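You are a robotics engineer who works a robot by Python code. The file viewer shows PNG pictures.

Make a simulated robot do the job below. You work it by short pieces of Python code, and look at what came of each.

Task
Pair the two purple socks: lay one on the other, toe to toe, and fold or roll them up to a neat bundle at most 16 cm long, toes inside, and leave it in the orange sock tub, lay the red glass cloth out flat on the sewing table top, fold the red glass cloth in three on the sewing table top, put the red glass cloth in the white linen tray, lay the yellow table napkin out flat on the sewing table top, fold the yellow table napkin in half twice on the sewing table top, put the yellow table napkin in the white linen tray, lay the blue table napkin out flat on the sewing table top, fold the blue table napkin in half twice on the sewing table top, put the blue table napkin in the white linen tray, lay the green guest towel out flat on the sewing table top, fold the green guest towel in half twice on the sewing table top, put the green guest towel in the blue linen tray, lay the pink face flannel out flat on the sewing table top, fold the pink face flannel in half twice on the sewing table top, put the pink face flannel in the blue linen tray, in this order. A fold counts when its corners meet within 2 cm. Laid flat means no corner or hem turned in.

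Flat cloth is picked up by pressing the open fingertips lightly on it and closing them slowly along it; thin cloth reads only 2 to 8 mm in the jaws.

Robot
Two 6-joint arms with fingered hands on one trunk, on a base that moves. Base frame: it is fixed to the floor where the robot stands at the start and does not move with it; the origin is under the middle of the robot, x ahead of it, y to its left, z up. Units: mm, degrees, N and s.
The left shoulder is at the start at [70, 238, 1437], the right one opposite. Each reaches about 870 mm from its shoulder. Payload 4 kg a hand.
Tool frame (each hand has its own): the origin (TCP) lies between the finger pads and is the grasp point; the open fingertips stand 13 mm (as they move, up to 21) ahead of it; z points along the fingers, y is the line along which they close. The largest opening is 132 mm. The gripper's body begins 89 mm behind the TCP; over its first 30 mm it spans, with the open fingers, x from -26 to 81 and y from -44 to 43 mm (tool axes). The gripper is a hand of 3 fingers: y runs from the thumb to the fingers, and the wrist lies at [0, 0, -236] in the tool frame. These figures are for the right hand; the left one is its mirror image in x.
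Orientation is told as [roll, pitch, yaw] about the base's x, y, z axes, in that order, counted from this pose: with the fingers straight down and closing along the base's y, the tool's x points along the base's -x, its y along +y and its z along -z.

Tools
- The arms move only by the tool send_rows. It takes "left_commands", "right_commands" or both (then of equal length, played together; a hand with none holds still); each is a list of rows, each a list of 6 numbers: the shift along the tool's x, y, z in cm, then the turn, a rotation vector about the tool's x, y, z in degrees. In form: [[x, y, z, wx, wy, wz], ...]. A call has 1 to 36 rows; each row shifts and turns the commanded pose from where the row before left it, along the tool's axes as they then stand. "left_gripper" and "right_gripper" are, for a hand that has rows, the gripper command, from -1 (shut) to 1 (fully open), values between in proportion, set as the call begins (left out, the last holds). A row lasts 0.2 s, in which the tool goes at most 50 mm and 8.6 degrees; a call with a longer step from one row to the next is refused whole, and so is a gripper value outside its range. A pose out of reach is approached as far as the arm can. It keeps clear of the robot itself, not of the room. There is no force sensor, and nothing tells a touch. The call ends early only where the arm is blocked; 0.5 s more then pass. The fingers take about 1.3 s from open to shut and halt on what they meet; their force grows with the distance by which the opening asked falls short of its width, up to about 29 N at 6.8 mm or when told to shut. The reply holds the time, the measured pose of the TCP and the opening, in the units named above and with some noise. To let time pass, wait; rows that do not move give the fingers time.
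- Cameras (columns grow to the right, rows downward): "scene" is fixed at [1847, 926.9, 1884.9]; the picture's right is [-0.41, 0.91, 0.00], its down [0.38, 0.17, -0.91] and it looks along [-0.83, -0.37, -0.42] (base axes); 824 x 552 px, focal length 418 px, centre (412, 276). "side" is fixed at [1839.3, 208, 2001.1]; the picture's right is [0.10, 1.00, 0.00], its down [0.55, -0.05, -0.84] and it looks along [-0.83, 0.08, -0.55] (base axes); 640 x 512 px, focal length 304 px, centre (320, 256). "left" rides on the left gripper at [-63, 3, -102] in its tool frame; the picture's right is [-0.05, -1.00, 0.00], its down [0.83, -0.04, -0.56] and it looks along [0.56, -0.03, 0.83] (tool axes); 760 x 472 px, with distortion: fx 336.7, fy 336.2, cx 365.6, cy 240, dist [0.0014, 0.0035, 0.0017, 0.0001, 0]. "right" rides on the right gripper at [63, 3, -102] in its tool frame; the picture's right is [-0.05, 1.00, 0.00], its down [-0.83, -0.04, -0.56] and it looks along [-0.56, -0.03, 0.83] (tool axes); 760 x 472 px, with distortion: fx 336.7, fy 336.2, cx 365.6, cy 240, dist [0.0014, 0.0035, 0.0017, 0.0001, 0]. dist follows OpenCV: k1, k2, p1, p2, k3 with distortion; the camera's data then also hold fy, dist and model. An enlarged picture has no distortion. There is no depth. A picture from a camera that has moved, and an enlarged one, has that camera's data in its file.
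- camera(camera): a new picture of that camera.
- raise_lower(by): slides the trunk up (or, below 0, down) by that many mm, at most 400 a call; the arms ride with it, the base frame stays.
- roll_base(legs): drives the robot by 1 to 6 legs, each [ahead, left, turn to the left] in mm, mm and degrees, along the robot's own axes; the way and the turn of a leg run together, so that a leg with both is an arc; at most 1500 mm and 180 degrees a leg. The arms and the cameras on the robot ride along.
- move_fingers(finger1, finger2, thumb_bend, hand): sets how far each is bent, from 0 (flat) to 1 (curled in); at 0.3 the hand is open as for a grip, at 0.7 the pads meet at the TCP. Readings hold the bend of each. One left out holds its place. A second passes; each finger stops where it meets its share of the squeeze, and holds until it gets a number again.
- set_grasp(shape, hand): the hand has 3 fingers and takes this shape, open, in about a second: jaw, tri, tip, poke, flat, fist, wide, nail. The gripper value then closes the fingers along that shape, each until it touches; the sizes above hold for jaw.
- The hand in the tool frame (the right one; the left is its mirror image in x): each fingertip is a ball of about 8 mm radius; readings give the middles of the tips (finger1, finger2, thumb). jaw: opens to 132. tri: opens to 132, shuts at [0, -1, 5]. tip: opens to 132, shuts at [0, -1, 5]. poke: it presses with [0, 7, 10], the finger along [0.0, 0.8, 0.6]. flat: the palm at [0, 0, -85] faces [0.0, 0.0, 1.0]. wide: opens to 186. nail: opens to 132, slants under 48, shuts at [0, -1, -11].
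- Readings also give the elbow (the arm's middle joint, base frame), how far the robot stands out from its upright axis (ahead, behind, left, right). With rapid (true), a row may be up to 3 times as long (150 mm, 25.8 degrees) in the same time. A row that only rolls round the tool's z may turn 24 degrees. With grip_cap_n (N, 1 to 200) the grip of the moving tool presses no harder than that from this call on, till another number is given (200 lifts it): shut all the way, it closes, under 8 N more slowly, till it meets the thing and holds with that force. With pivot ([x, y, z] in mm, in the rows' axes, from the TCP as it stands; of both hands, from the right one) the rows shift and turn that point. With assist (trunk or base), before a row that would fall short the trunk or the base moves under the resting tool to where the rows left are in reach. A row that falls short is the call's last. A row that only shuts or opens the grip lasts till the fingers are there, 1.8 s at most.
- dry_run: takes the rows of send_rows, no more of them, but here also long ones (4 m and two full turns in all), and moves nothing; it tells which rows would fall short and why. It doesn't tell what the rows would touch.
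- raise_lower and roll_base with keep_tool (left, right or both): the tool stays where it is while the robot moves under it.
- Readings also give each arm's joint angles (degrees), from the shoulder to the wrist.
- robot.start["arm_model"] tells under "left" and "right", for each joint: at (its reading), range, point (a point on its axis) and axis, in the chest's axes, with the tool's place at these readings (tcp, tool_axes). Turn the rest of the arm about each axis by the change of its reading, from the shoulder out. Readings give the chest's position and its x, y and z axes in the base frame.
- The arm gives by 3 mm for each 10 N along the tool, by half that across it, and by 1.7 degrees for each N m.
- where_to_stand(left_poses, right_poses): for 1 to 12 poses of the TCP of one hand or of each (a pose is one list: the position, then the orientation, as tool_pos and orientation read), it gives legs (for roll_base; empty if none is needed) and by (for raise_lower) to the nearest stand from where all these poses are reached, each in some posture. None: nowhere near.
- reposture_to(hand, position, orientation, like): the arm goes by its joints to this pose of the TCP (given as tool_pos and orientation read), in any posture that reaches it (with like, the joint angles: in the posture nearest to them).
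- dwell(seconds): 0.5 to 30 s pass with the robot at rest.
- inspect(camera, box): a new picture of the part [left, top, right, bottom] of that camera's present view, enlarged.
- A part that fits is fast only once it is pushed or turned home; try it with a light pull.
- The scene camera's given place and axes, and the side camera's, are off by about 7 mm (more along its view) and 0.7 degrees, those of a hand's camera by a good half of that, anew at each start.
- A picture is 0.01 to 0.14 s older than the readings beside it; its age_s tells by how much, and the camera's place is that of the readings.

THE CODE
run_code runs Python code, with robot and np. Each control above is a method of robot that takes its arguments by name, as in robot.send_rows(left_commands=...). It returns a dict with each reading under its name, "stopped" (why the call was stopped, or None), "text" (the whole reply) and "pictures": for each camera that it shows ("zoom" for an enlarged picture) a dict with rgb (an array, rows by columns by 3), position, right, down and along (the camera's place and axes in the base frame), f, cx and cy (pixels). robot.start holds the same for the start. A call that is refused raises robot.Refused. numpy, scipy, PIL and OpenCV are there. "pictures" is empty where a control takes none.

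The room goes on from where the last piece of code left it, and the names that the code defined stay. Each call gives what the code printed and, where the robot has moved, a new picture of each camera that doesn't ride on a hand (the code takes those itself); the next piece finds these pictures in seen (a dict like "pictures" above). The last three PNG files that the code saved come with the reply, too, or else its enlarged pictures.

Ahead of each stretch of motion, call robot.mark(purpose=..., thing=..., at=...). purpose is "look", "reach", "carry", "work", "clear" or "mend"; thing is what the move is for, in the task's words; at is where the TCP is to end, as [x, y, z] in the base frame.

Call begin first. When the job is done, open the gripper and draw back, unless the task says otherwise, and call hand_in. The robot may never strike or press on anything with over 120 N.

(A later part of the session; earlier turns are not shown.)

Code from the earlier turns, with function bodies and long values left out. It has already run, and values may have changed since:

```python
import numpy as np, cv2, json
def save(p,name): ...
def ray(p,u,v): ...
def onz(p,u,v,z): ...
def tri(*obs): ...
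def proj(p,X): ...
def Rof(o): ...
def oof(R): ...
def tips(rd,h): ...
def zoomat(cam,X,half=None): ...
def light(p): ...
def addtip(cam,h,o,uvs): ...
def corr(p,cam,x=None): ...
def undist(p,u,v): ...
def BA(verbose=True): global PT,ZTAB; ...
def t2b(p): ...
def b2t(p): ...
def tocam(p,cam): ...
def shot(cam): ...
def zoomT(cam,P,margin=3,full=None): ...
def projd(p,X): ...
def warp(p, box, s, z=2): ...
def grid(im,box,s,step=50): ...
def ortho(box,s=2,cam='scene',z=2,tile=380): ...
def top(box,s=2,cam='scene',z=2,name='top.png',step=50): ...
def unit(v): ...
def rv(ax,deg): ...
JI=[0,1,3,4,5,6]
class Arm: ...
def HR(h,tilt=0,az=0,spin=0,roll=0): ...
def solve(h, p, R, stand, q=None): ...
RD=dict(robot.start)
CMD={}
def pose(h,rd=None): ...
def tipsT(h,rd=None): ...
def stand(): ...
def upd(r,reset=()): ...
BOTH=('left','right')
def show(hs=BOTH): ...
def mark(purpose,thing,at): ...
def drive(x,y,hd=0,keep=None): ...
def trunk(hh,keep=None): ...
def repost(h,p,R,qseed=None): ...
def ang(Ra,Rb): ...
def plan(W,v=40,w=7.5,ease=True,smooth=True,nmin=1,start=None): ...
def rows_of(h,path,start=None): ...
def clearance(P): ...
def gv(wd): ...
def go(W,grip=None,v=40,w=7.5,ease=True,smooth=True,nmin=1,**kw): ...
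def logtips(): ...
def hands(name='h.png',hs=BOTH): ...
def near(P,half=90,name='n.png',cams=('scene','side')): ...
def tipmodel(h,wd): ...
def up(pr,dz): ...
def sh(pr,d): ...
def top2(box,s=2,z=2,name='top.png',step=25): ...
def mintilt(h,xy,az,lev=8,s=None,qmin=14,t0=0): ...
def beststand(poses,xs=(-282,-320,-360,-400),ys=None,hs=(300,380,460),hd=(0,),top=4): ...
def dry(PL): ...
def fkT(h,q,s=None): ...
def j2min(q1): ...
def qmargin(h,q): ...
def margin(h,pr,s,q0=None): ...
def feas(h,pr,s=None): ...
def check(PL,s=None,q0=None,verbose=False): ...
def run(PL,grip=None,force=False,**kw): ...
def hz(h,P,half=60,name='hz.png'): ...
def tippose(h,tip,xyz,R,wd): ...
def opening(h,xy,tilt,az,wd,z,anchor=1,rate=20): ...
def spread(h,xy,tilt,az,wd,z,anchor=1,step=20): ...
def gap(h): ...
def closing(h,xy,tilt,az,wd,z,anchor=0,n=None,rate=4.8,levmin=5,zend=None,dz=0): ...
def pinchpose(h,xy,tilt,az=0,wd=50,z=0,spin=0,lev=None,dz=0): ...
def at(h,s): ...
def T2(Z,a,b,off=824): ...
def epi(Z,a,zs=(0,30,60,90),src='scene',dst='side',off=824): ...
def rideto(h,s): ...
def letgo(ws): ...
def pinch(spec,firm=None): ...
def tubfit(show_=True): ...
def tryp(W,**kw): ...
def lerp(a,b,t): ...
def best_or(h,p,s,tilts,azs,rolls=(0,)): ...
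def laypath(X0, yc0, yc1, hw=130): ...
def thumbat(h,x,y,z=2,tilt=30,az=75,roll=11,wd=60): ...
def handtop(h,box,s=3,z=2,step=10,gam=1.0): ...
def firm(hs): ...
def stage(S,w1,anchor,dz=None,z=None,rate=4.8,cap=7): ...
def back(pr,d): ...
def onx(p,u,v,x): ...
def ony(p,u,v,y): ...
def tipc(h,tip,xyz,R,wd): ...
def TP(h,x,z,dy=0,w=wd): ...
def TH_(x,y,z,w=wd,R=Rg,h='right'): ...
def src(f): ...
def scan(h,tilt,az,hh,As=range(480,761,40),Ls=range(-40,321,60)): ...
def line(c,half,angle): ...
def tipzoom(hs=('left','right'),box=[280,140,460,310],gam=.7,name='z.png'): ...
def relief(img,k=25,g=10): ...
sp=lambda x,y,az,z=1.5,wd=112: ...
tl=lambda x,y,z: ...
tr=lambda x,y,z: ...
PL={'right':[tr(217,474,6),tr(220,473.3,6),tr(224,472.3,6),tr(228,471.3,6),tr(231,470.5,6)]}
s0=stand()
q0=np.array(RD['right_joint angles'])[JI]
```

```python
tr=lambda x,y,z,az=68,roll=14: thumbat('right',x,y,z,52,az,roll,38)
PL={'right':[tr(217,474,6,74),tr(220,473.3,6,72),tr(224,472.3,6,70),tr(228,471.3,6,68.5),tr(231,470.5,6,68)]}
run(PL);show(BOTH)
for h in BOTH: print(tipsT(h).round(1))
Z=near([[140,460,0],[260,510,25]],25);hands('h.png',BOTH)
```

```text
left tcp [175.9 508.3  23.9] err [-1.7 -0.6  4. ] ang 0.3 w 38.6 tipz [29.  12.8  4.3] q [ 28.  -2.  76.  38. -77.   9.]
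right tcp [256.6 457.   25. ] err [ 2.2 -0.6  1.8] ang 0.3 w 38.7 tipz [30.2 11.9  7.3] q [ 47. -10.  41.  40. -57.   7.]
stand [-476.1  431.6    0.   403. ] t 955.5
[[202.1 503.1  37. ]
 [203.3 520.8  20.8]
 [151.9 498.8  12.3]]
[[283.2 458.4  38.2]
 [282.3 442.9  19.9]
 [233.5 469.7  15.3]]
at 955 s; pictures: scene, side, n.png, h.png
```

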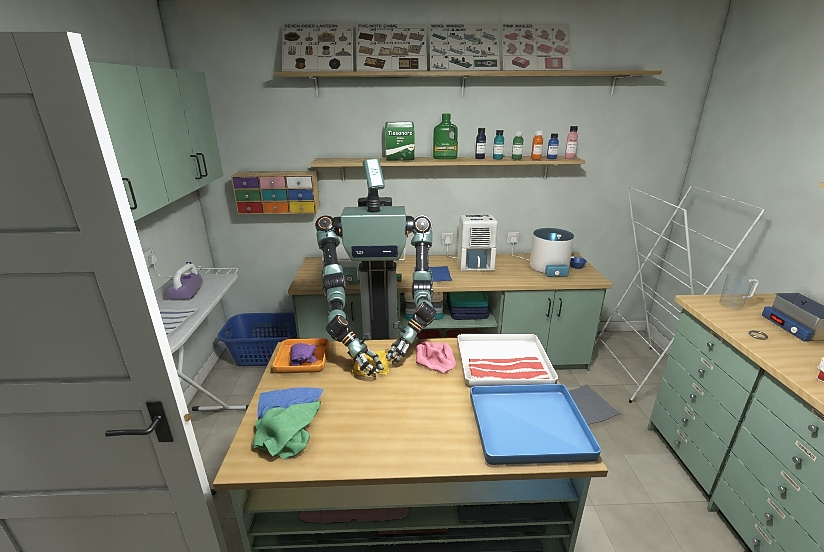

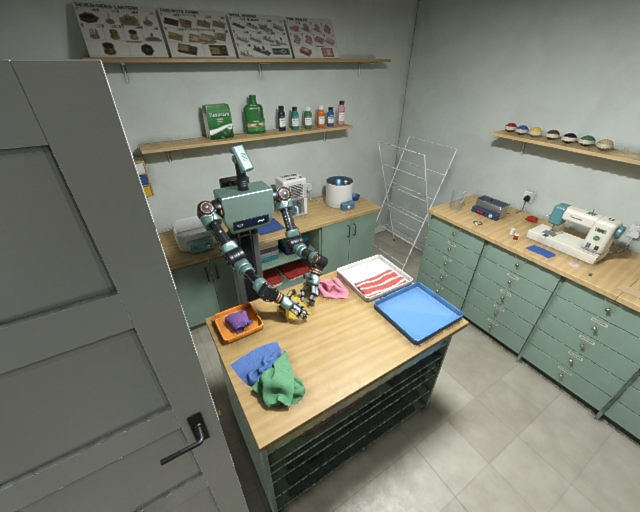

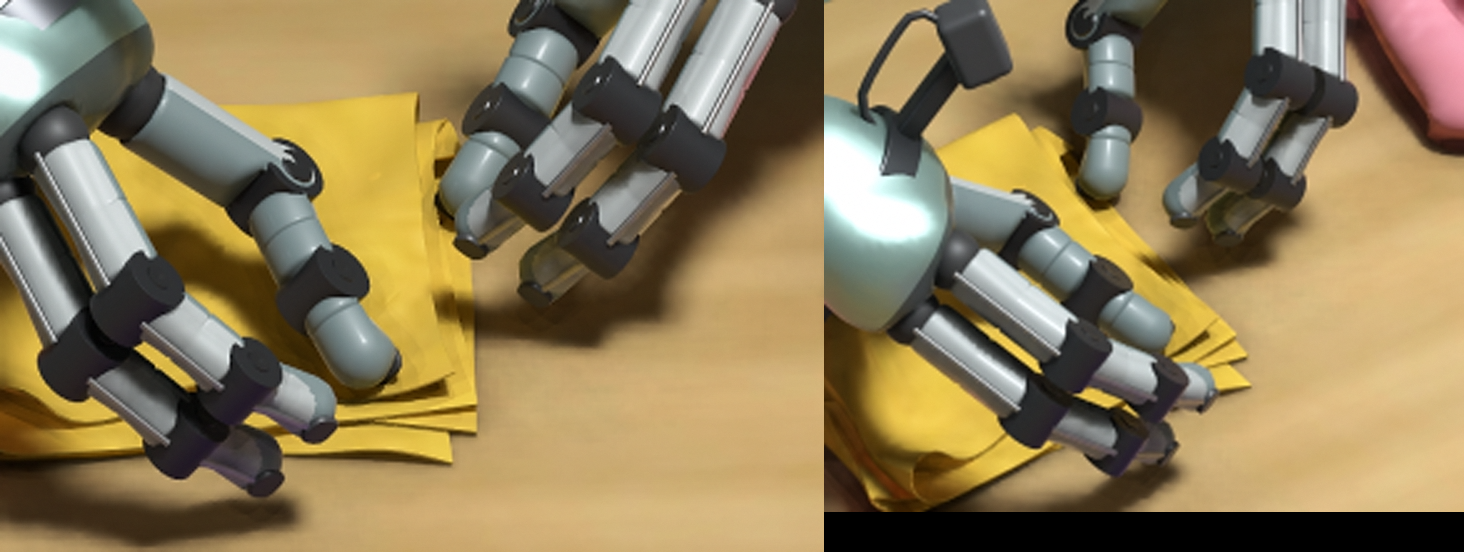

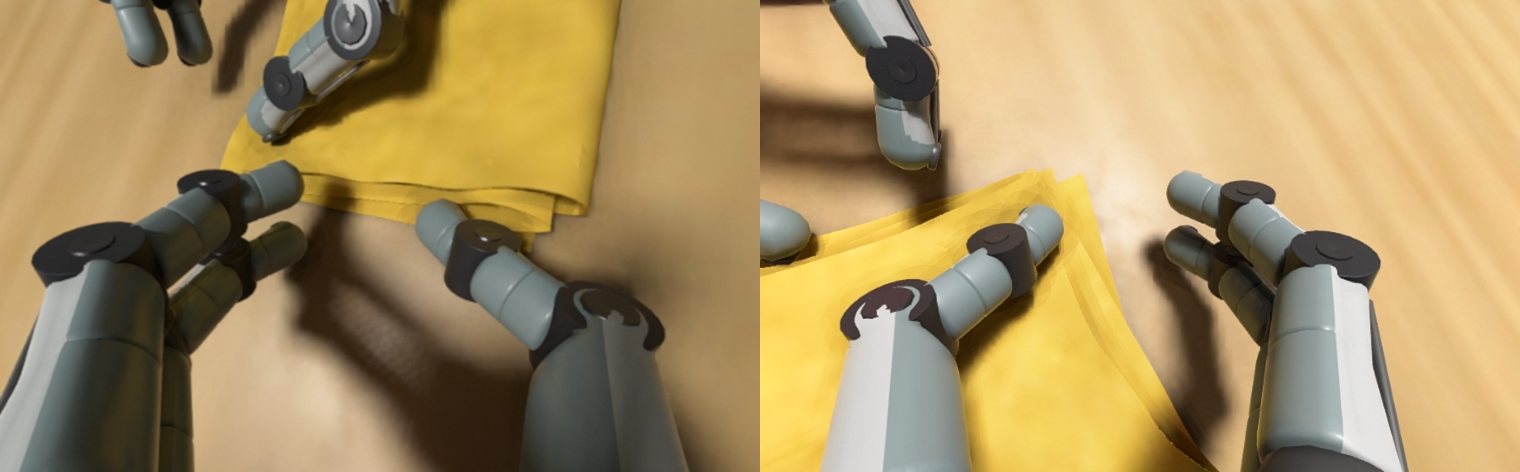

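```python
PL={'right':[tr(229,471,11),tr(219,474,11),tr(216,475,6),tr(216,475,3)]}
run(PL);show(BOTH)
for h in BOTH: print(tipsT(h).round(1))
Z=near([[140,460,0],[260,510,25]],25)
```

```text
left tcp [176.1 508.3  24. ] err [-1.5 -0.6  4.1] ang 0.3 w 39.2 tipz [29.1 13.   4.4] q [ 28.  -2.  76.  38. -77.   9.]
right tcp [241.1 462.8  22.5] err [1.7 0.8 2.3] ang 0.3 w 38.7 tipz [27.7  9.4  4.8] q [ 42. -11.  48.  37. -59.  10.]
stand [-476.2  431.6    0.   403. ] t 956.5
[[202.3 503.1  37.1]
 [203.6 520.8  21. ]
 [152.1 498.8  12.4]]
[[267.7 464.3  35.7]
 [266.7 448.7  17.4]
 [217.9 475.5  12.8]]
at 957 s; pictures: scene, side, n.png
```

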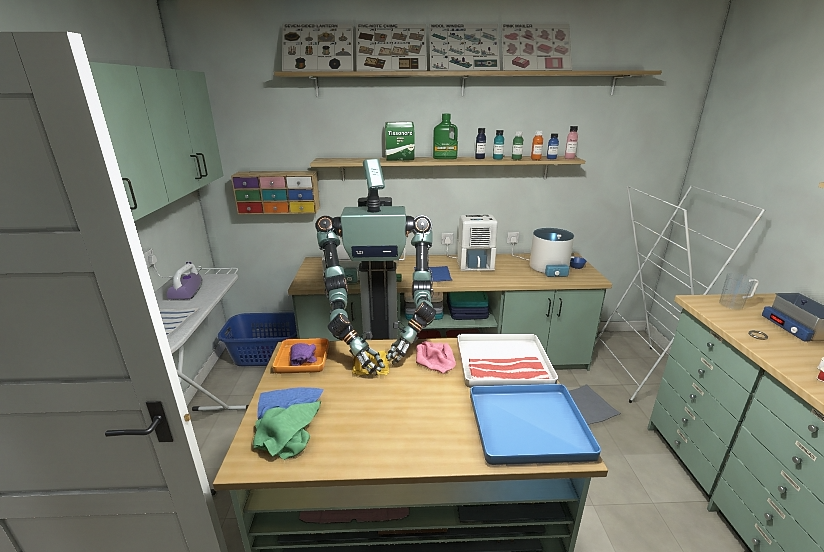

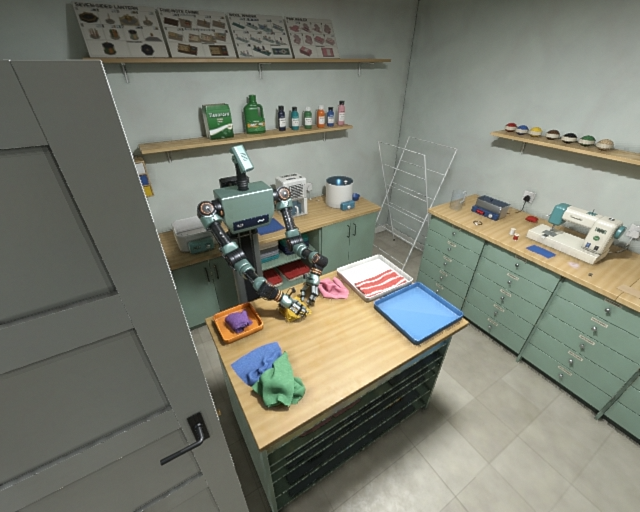

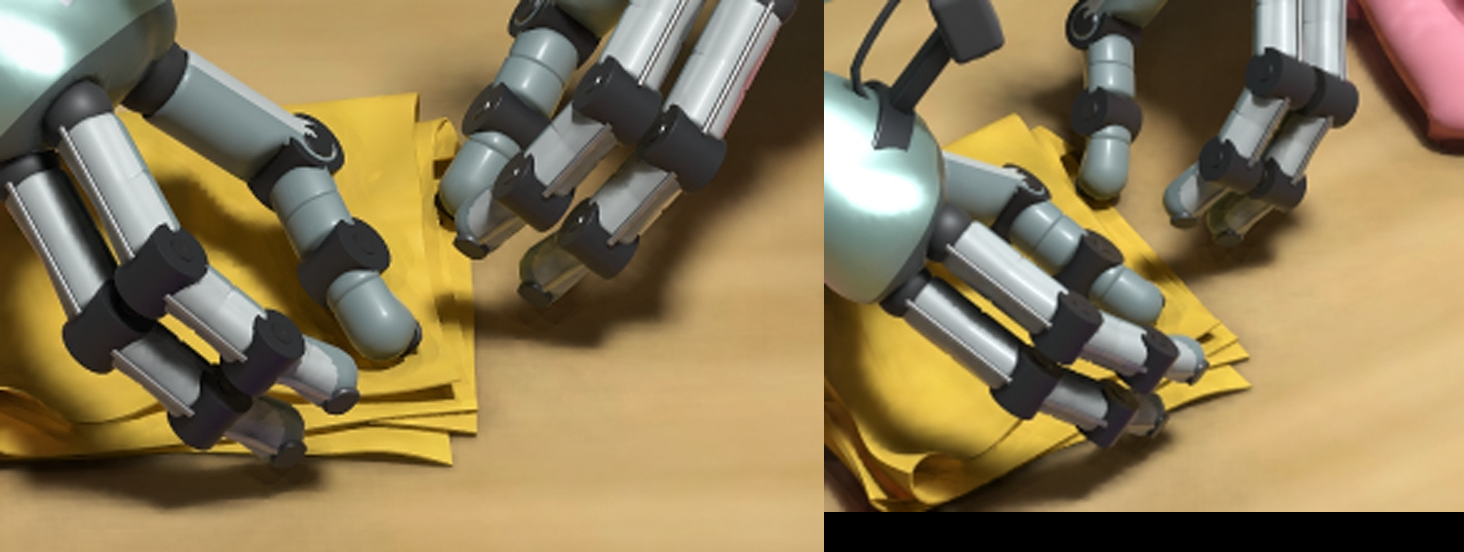

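```python
PL={'right':[tr(216.5,475,2),tr(220,474,2),tr(224,473,2)]}
run(PL);show(BOTH)
for h in BOTH: print(tipsT(h).round(1))
Z=near([[140,460,0],[260,510,25]],25)
```

```text
left tcp [176.  508.3  24. ] err [-1.6 -0.7  4.1] ang 0.3 w 38.5 tipz [29.1 13.   4.4] q [ 28.  -2.  76.  38. -77.   9.]
right tcp [248.2 459.3  23.1] err [ 0.7 -0.8  3.9] ang 0.4 w 38.9 tipz [28.2  9.9  5.5] q [ 44. -11.  44.  39. -58.   8.]
stand [-476.6  431.6    0.   403. ] t 957.5
[[202.2 503.   37.1]
 [203.4 520.7  21. ]
 [152.  498.7  12.4]]
[[274.7 460.7  36.2]
 [273.8 445.2  17.9]
 [224.9 471.9  13.5]]
at 958 s; pictures: scene, side, n.png
```

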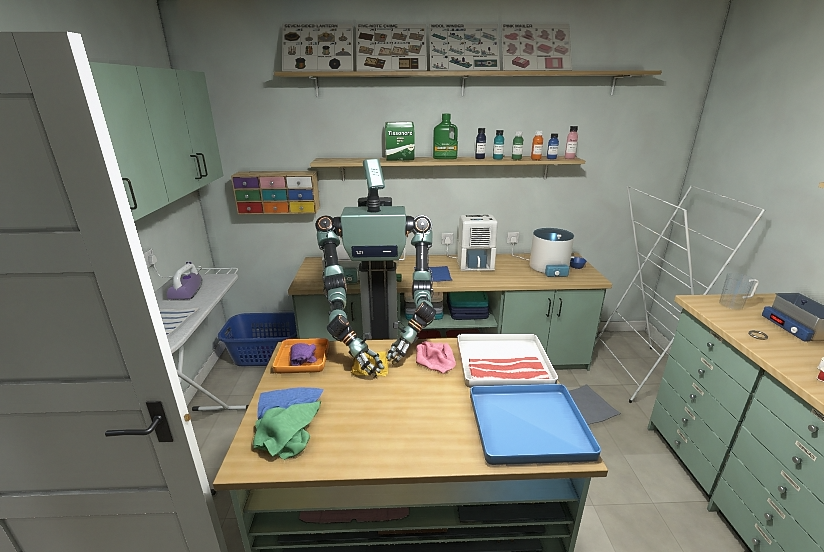

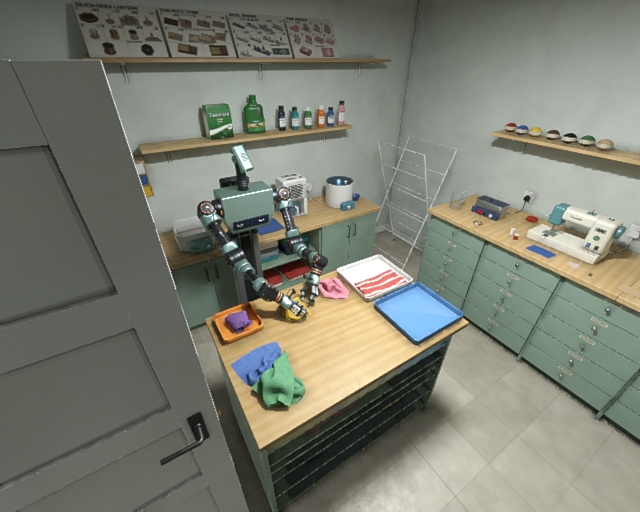

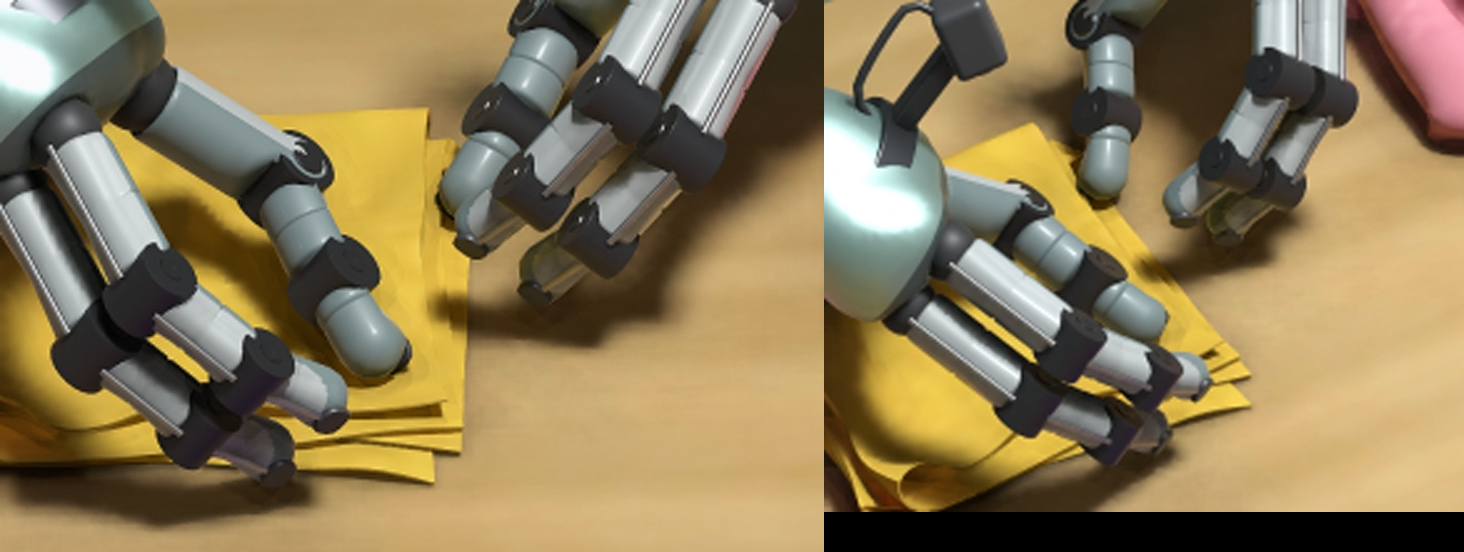

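```python
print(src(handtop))
r1=robot.inspect(camera='left',box=[280,130,620,280])
top2((90,290,430,530),7,4,'a.png',step=10)
```

```text
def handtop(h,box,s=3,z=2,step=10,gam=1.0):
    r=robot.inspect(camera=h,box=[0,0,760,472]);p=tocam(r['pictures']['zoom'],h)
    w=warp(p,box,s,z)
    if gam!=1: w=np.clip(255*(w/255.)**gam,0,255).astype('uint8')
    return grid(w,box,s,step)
at 958 s; pictures: a.png
```

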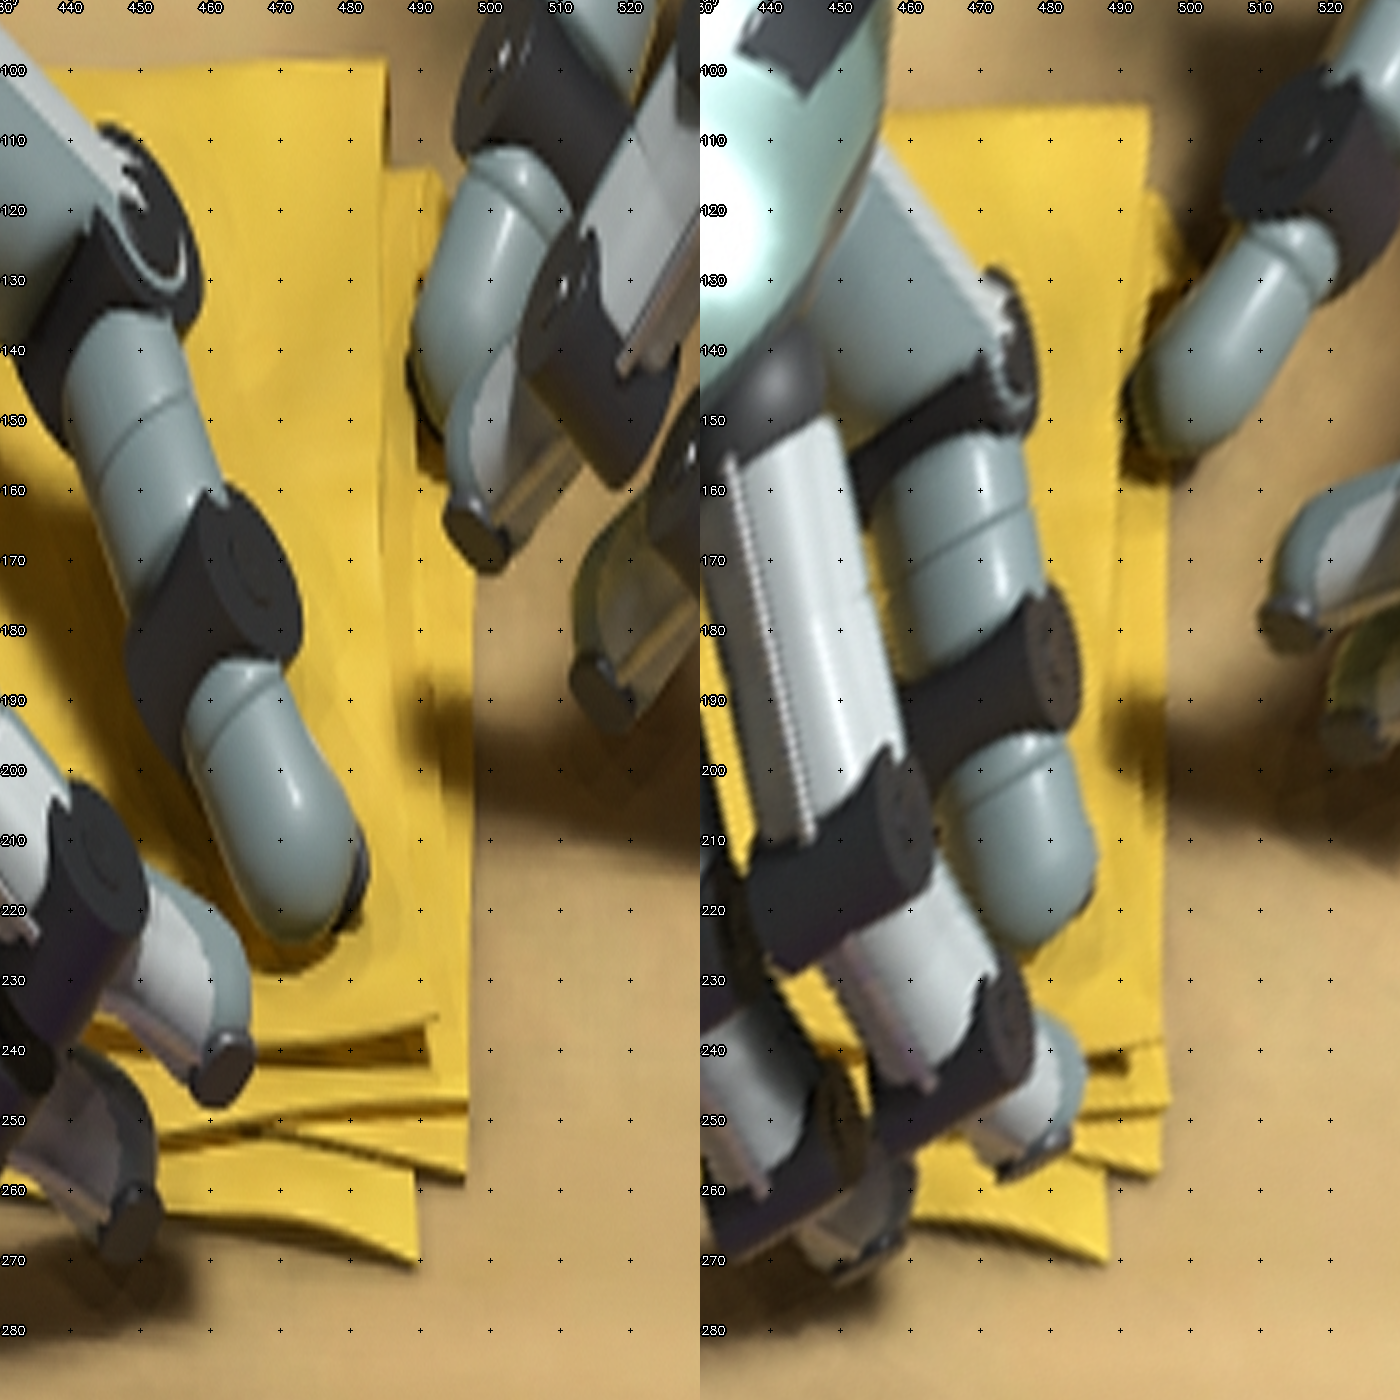

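```python
PL={'left':[tl(155,500,8),tl(162,498,8),tl(163,496,2),tl(163,496,-1.5),tl(163,496,-1.5),tl(163,496,-1.5),tl(163,496,-1.5)],
    'right':[tr(224,473,2)]*3+[tr(224,473,4.6),tr(226,472.5,4.6),tr(228.5,472,4.6),tr(231,471.3,4.6)]}
run(PL);show(BOTH)
for h in BOTH: print(tipsT(h).round(1))
top2((90,290,430,530),7,4,'a.png',step=10)
```

```text
left tcp [183.7 502.3  23.1] err [-3.4 -3.2  5.2] ang 0.5 w 38.5 tipz [28.2 12.   4.1] q [ 30.  -2.  73.  38. -76.   8.]
right tcp [256.4 459.3  23.5] err [2.  1.  1.7] ang 0.4 w 38.6 tipz [28.7 10.4  5.8] q [ 47. -10.  40.  40. -57.   7.]
stand [-476.8  430.8    0.   402.5] t 959.3
[[209.9 497.1  36.2]
 [211.2 514.7  20. ]
 [160.7 492.8  12.1]]
[[283.  460.8  36.7]
 [282.1 445.3  18.4]
 [233.2 471.9  13.8]]
at 959 s; pictures: scene, side, a.png
```

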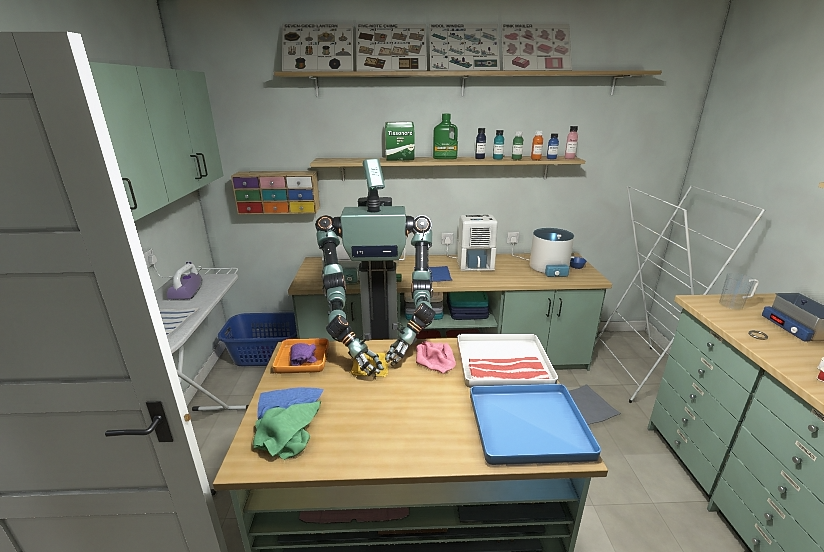

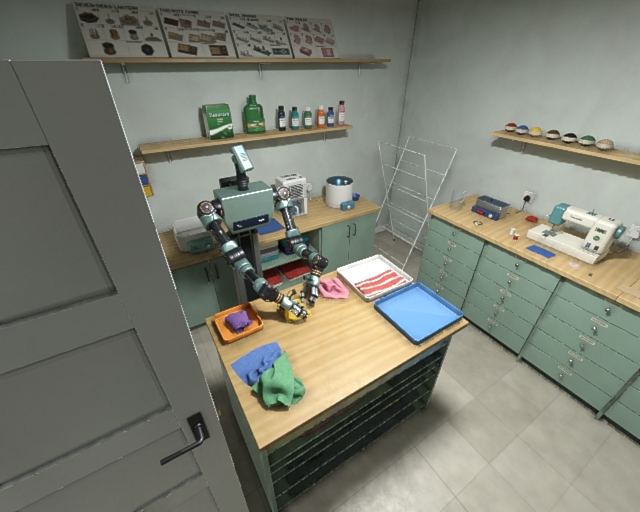

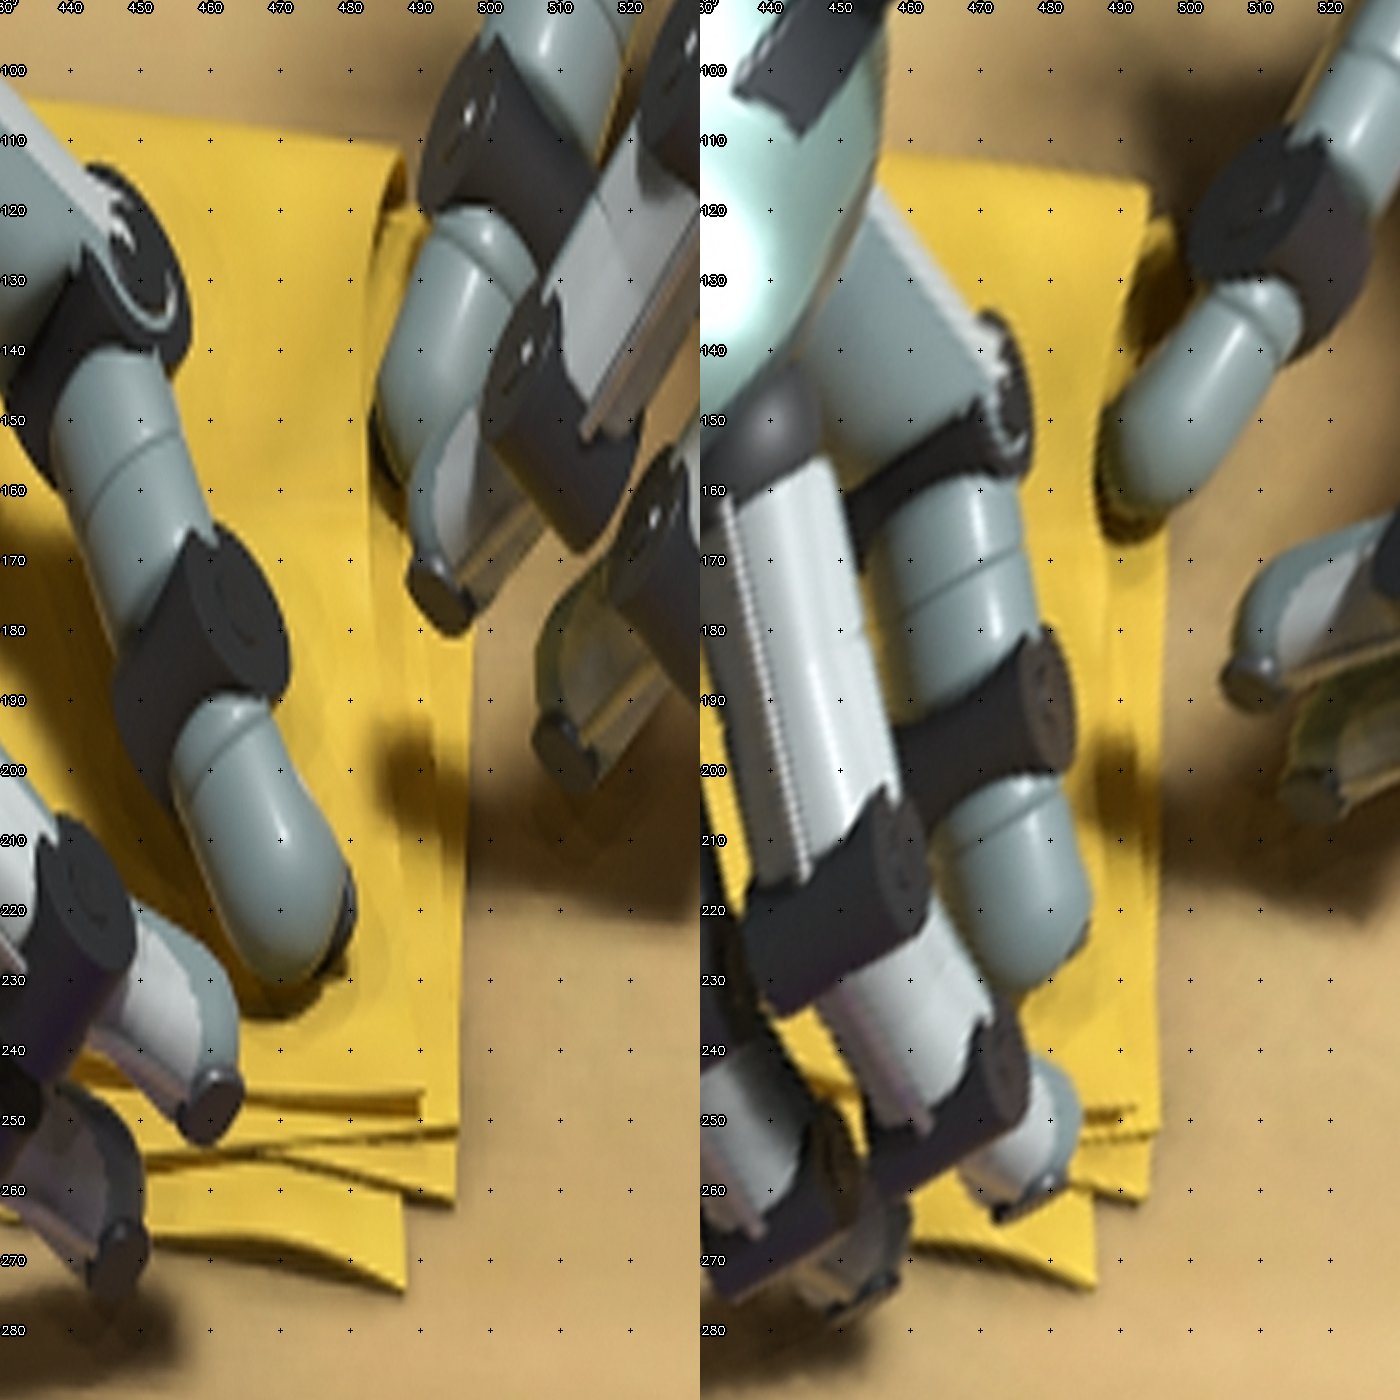

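```python
PL={'right':[tr(233.5,471,4.4,67),tr(236.5,470.6,4.4,66),tr(240,470.2,4.4,65.5)]}
run(PL);show(BOTH)
for h in BOTH: print(tipsT(h).round(1))
top2((90,290,430,530),7,4,'a.png',step=10)
```

```text
left tcp [184.  502.6  23.4] err [-3.1 -2.9  5.5] ang 0.5 w 38.1 tipz [28.6 12.3  5. ] q [ 30.  -2.  73.  38. -76.   8.]
right tcp [263.4 454.6  23.8] err [ 0.5 -1.6  2.2] ang 0.2 w 38.6 tipz [29.  10.7  6.1] q [ 48. -11.  39.  39. -54.   9.]
stand [-476.8  430.9    0.   402.5] t 960.5
[[210.2 497.4  36.6]
 [211.4 515.1  20.3]
 [160.1 493.1  13. ]]
[[289.9 454.8  37. ]
 [288.3 439.3  18.7]
 [240.8 468.3  14.1]]
at 961 s; pictures: scene, side, a.png
```

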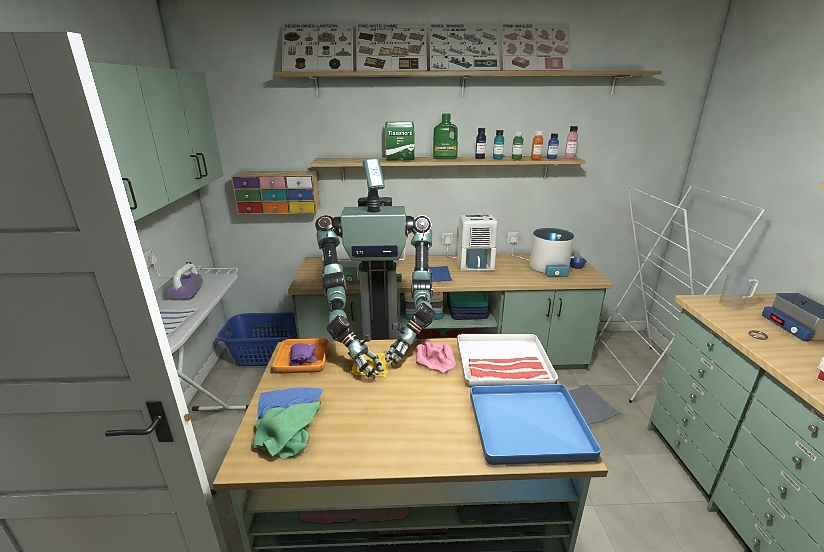

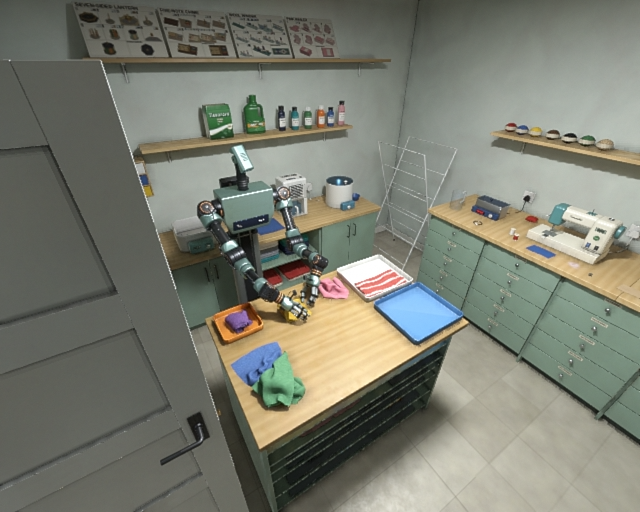

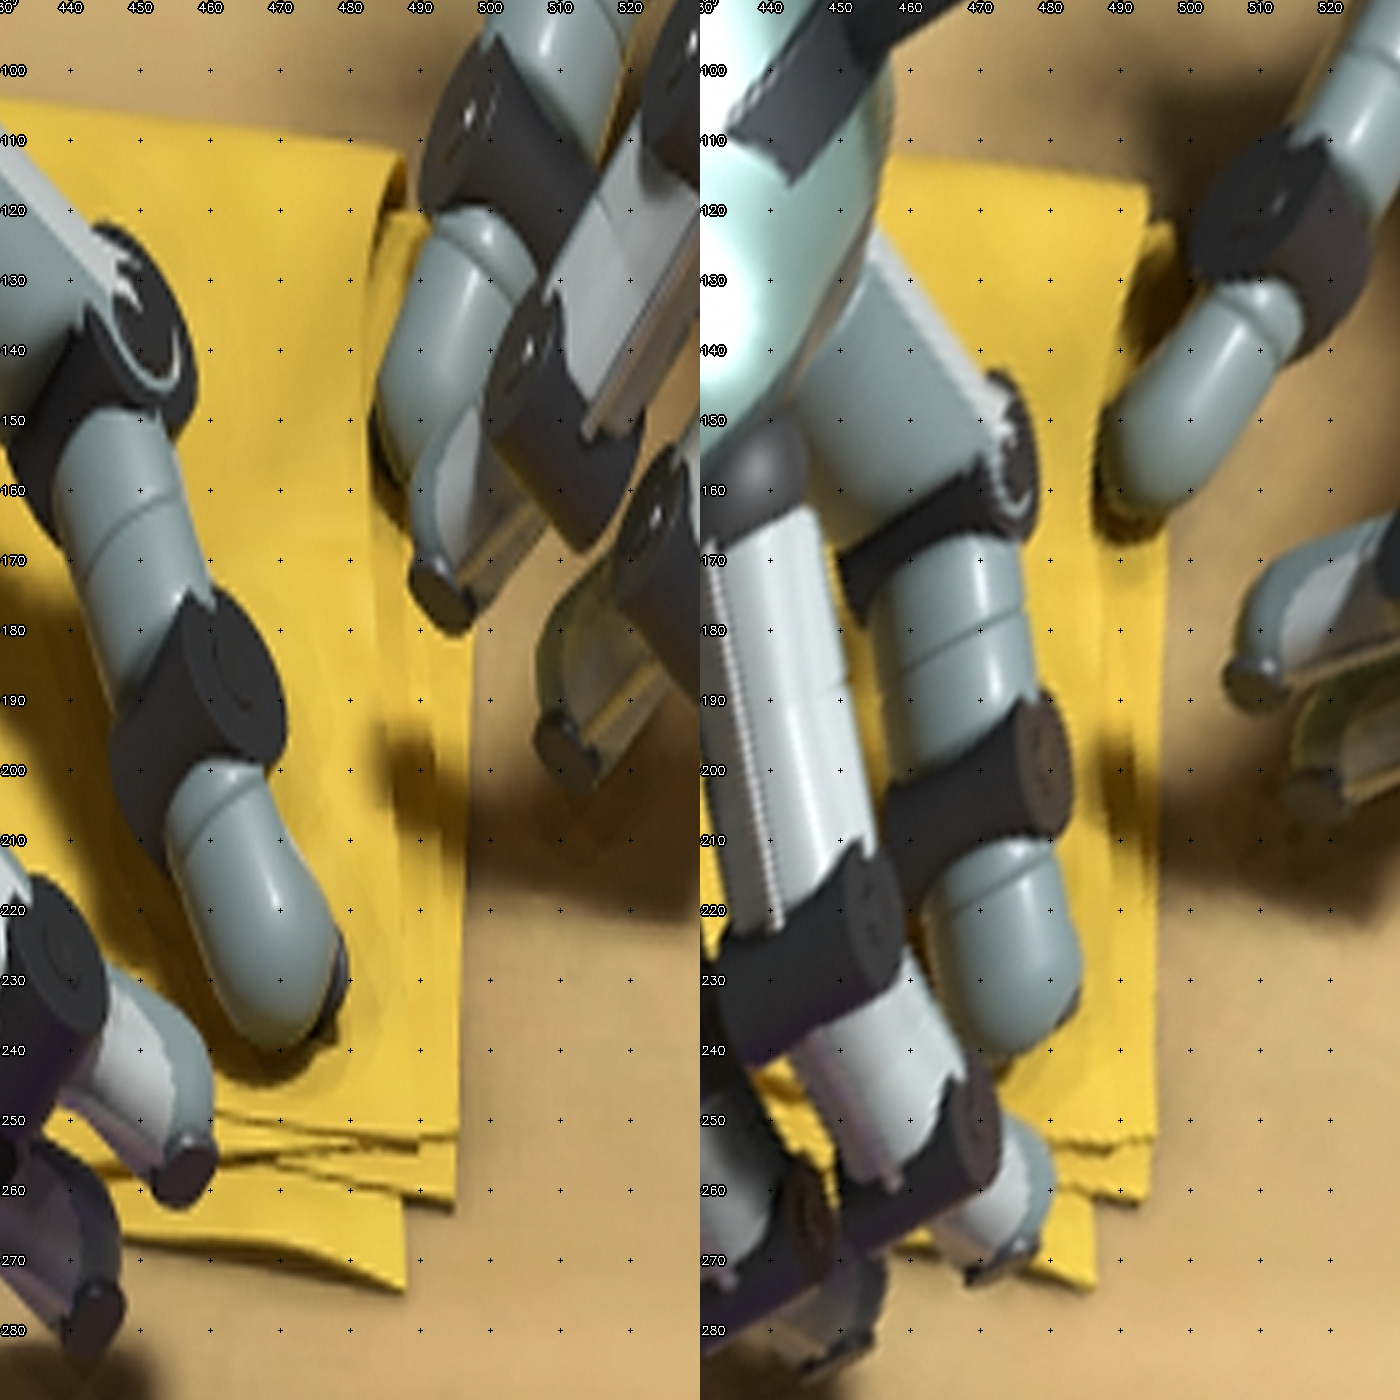

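```python
s0=stand()
for h,(x,y) in (('left',(273,487)),('right',(244,493))):
    q0=np.array(RD[h+'_joint angles'])[JI]
    for tilt in (35,45,52,58,64):
        print(h,tilt,[round(float(margin(h,thumbat(h,x,y,3,tilt,az,18,38),s0,q0)),1) for az in (40,48,56,62,68,75)])
```

```text
left 35 [9.5, 14.6, 18.7, 14.8, 8.1, -16.8]
left 45 [10.4, 17.3, 20.7, 15.6, 6.1, -21.8]
left 52 [12.2, 19.8, 20.1, 13.6, -5.8, -28.5]
left 58 [14.2, 22.4, 18.1, 9.3, -17.8, -36.2]
left 64 [16.7, 18.3, 14.4, -5.7, -26.1, -45.9]
right 35 [-39.5, -10.5, -5.2, -0.8, 3.9, -8.6]
right 45 [-24.3, -10.5, -3.0, 2.6, 8.0, -3.3]
right 52 [-17.0, -9.0, -0.5, 6.1, 12.0, -14.9]
right 58 [-15.4, -6.7, 2.3, 9.5, 8.3, -22.6]
right 64 [-12.9, -3.7, 5.8, 13.4, -9.5, -29.5]
at 961 s; pictures: none, as the robot has not moved
```

```python
PL={'right':[tr(240,470,12,65.5),tr(236,466,24,65.5)]+[tr(232,460,30,65.5)]*4,
    'left':[tl(163,496,-1),tl(163,496,0),tl(165,496.3,0.5),tl(168,496.6,0.5),tl(171,497,0.5),tl(173,497,0.5)]}
run(PL);show(BOTH)
for h in BOTH: print(tipsT(h).round(1))
top2((90,290,430,530),7,4,'a.png',step=10)
```

```text
left tcp [194.3 503.7  24.8] err [-2.8 -2.8  4.9] ang 0.6 w 39.6 tipz [29.9 13.6  5.1] q [ 32.  -2.  70.  39. -76.   8.]
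right tcp [256.  446.1  51.2] err [1.1 0.  4. ] ang 0.2 w 38.6 tipz [56.4 38.1 33.5] q [ 44. -10.  51.  36. -61.  14.]
stand [-477.1  431.5    0.   403.3] t 962.1
[[220.6 498.4  37.9]
 [221.7 516.1  21.6]
 [170.2 494.4  13.1]]
[[282.5 446.3  64.4]
 [280.9 430.8  46.1]
 [233.4 459.8  41.5]]
at 962 s; pictures: scene, side, a.png
```

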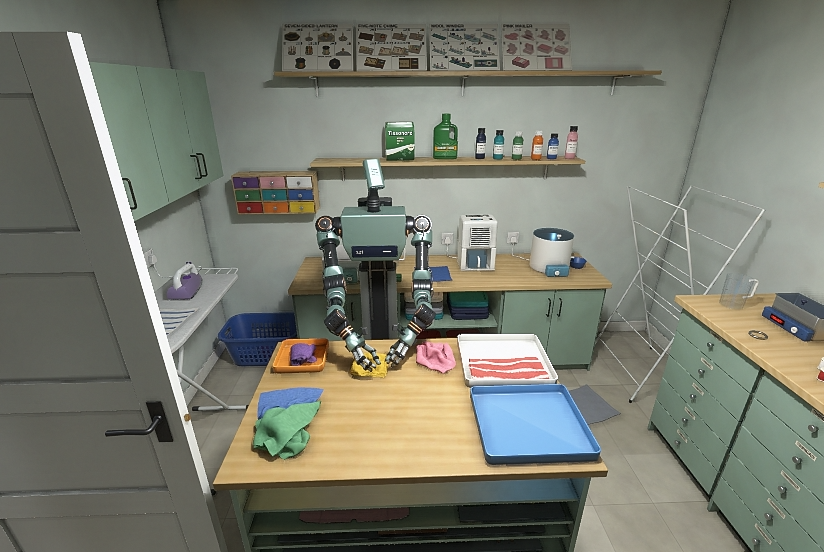

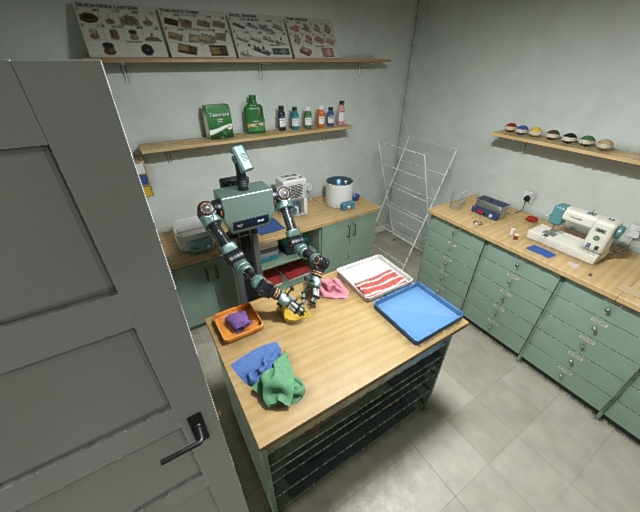

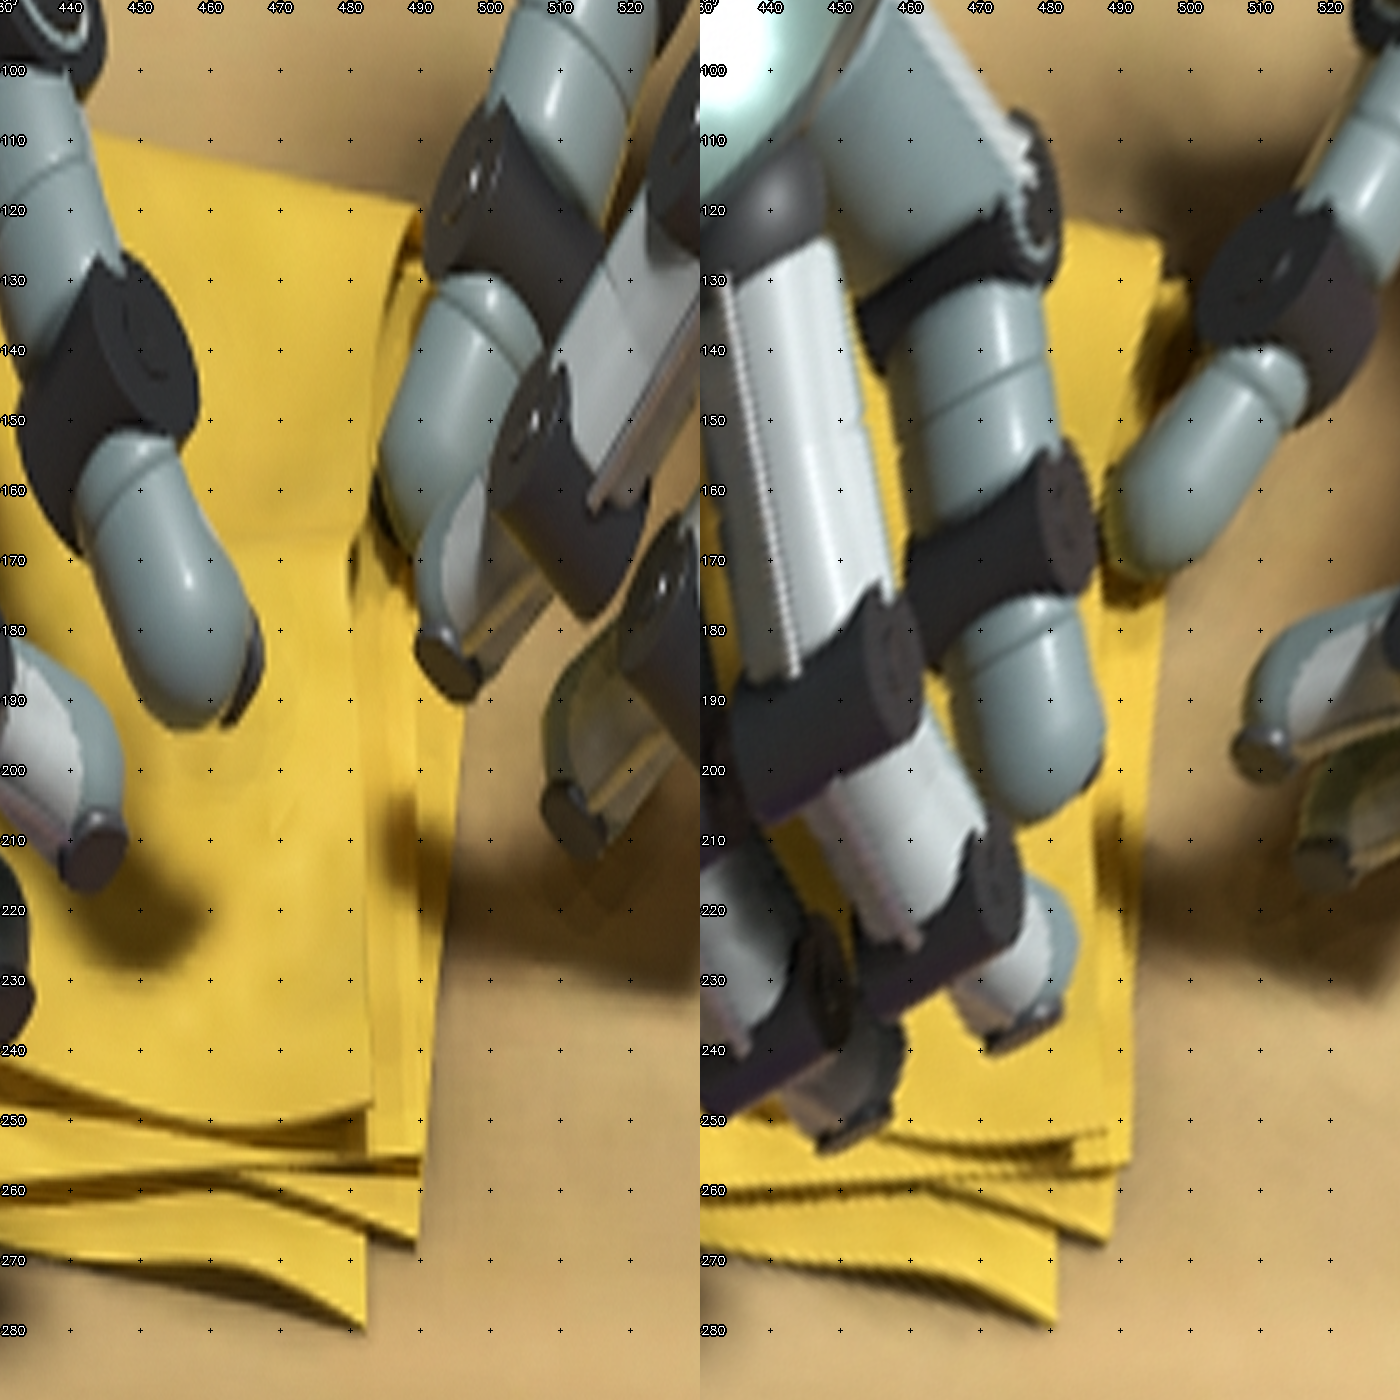

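```python
tl2=lambda x,y,z: thumbat('left',x,y,z,42,60,14,38)
tr2=lambda x,y,z: thumbat('right',x,y,z,52,71,17,38)
W={'left':[tl(174,500,16),thumbat('left',225,505,30,44,68,16,38),tl2(270,488,24),tl2(279,483,12)],
   'right':[tr(226,460,30,66),tr2(212,466,30),tr2(206,485,26),tr2(206,494,16)]}
g,PL=tryp(W,v=[10,26,20,10],w=7.5);check(PL,verbose=True)
if g:
    mark('mend','yellow table napkin',tl2(278,482,2)[0]);run(PL);show(BOTH)
    for h in BOTH: print(tipsT(h).round(1))
    Z=near([[190,460,0],[290,510,25]],30);top2((110,310,430,530),7,4,'a.png',step=10)
```

```text
left rows 9 ikerr 0.0 clear 118 maxdq 8 min|q5| 54 margins [ 99.  12.  18. 125.  39. 152.] q [ 57.  -5.  28.  31. -54.  17.]
right rows 9 ikerr 0.0 clear 119 maxdq 3 min|q5| 60 margins [106.   2.  39. 127.  51. 158.] q [ 41. -14.  51.  35. -60.   8.]
left tcp [300.1 498.3  29.4] err [-0.4 -0.3 -0.3] ang 0.1 w 38.6 tipz [32.2 16.6 11. ] q [ 55.  -5.  33.  30. -57.  18.]
right tcp [230.9 479.7  37.9] err [ 1.3 -2.7  3.3] ang 0.2 w 38.9 tipz [44.4 26.3 18.9] q [ 40. -14.  54.  34. -62.   9.]
stand [-474.   431.2    0.   403.3] t 964.4
[[327.8 500.1  40.2]
 [322.9 517.7  24.6]
 [278.  483.3  19. ]]
[[258.2 482.4  52.4]
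 [257.4 466.7  34.3]
 [207.7 491.1  26.9]]
at 964 s; pictures: scene, side, n.png, a.png
```

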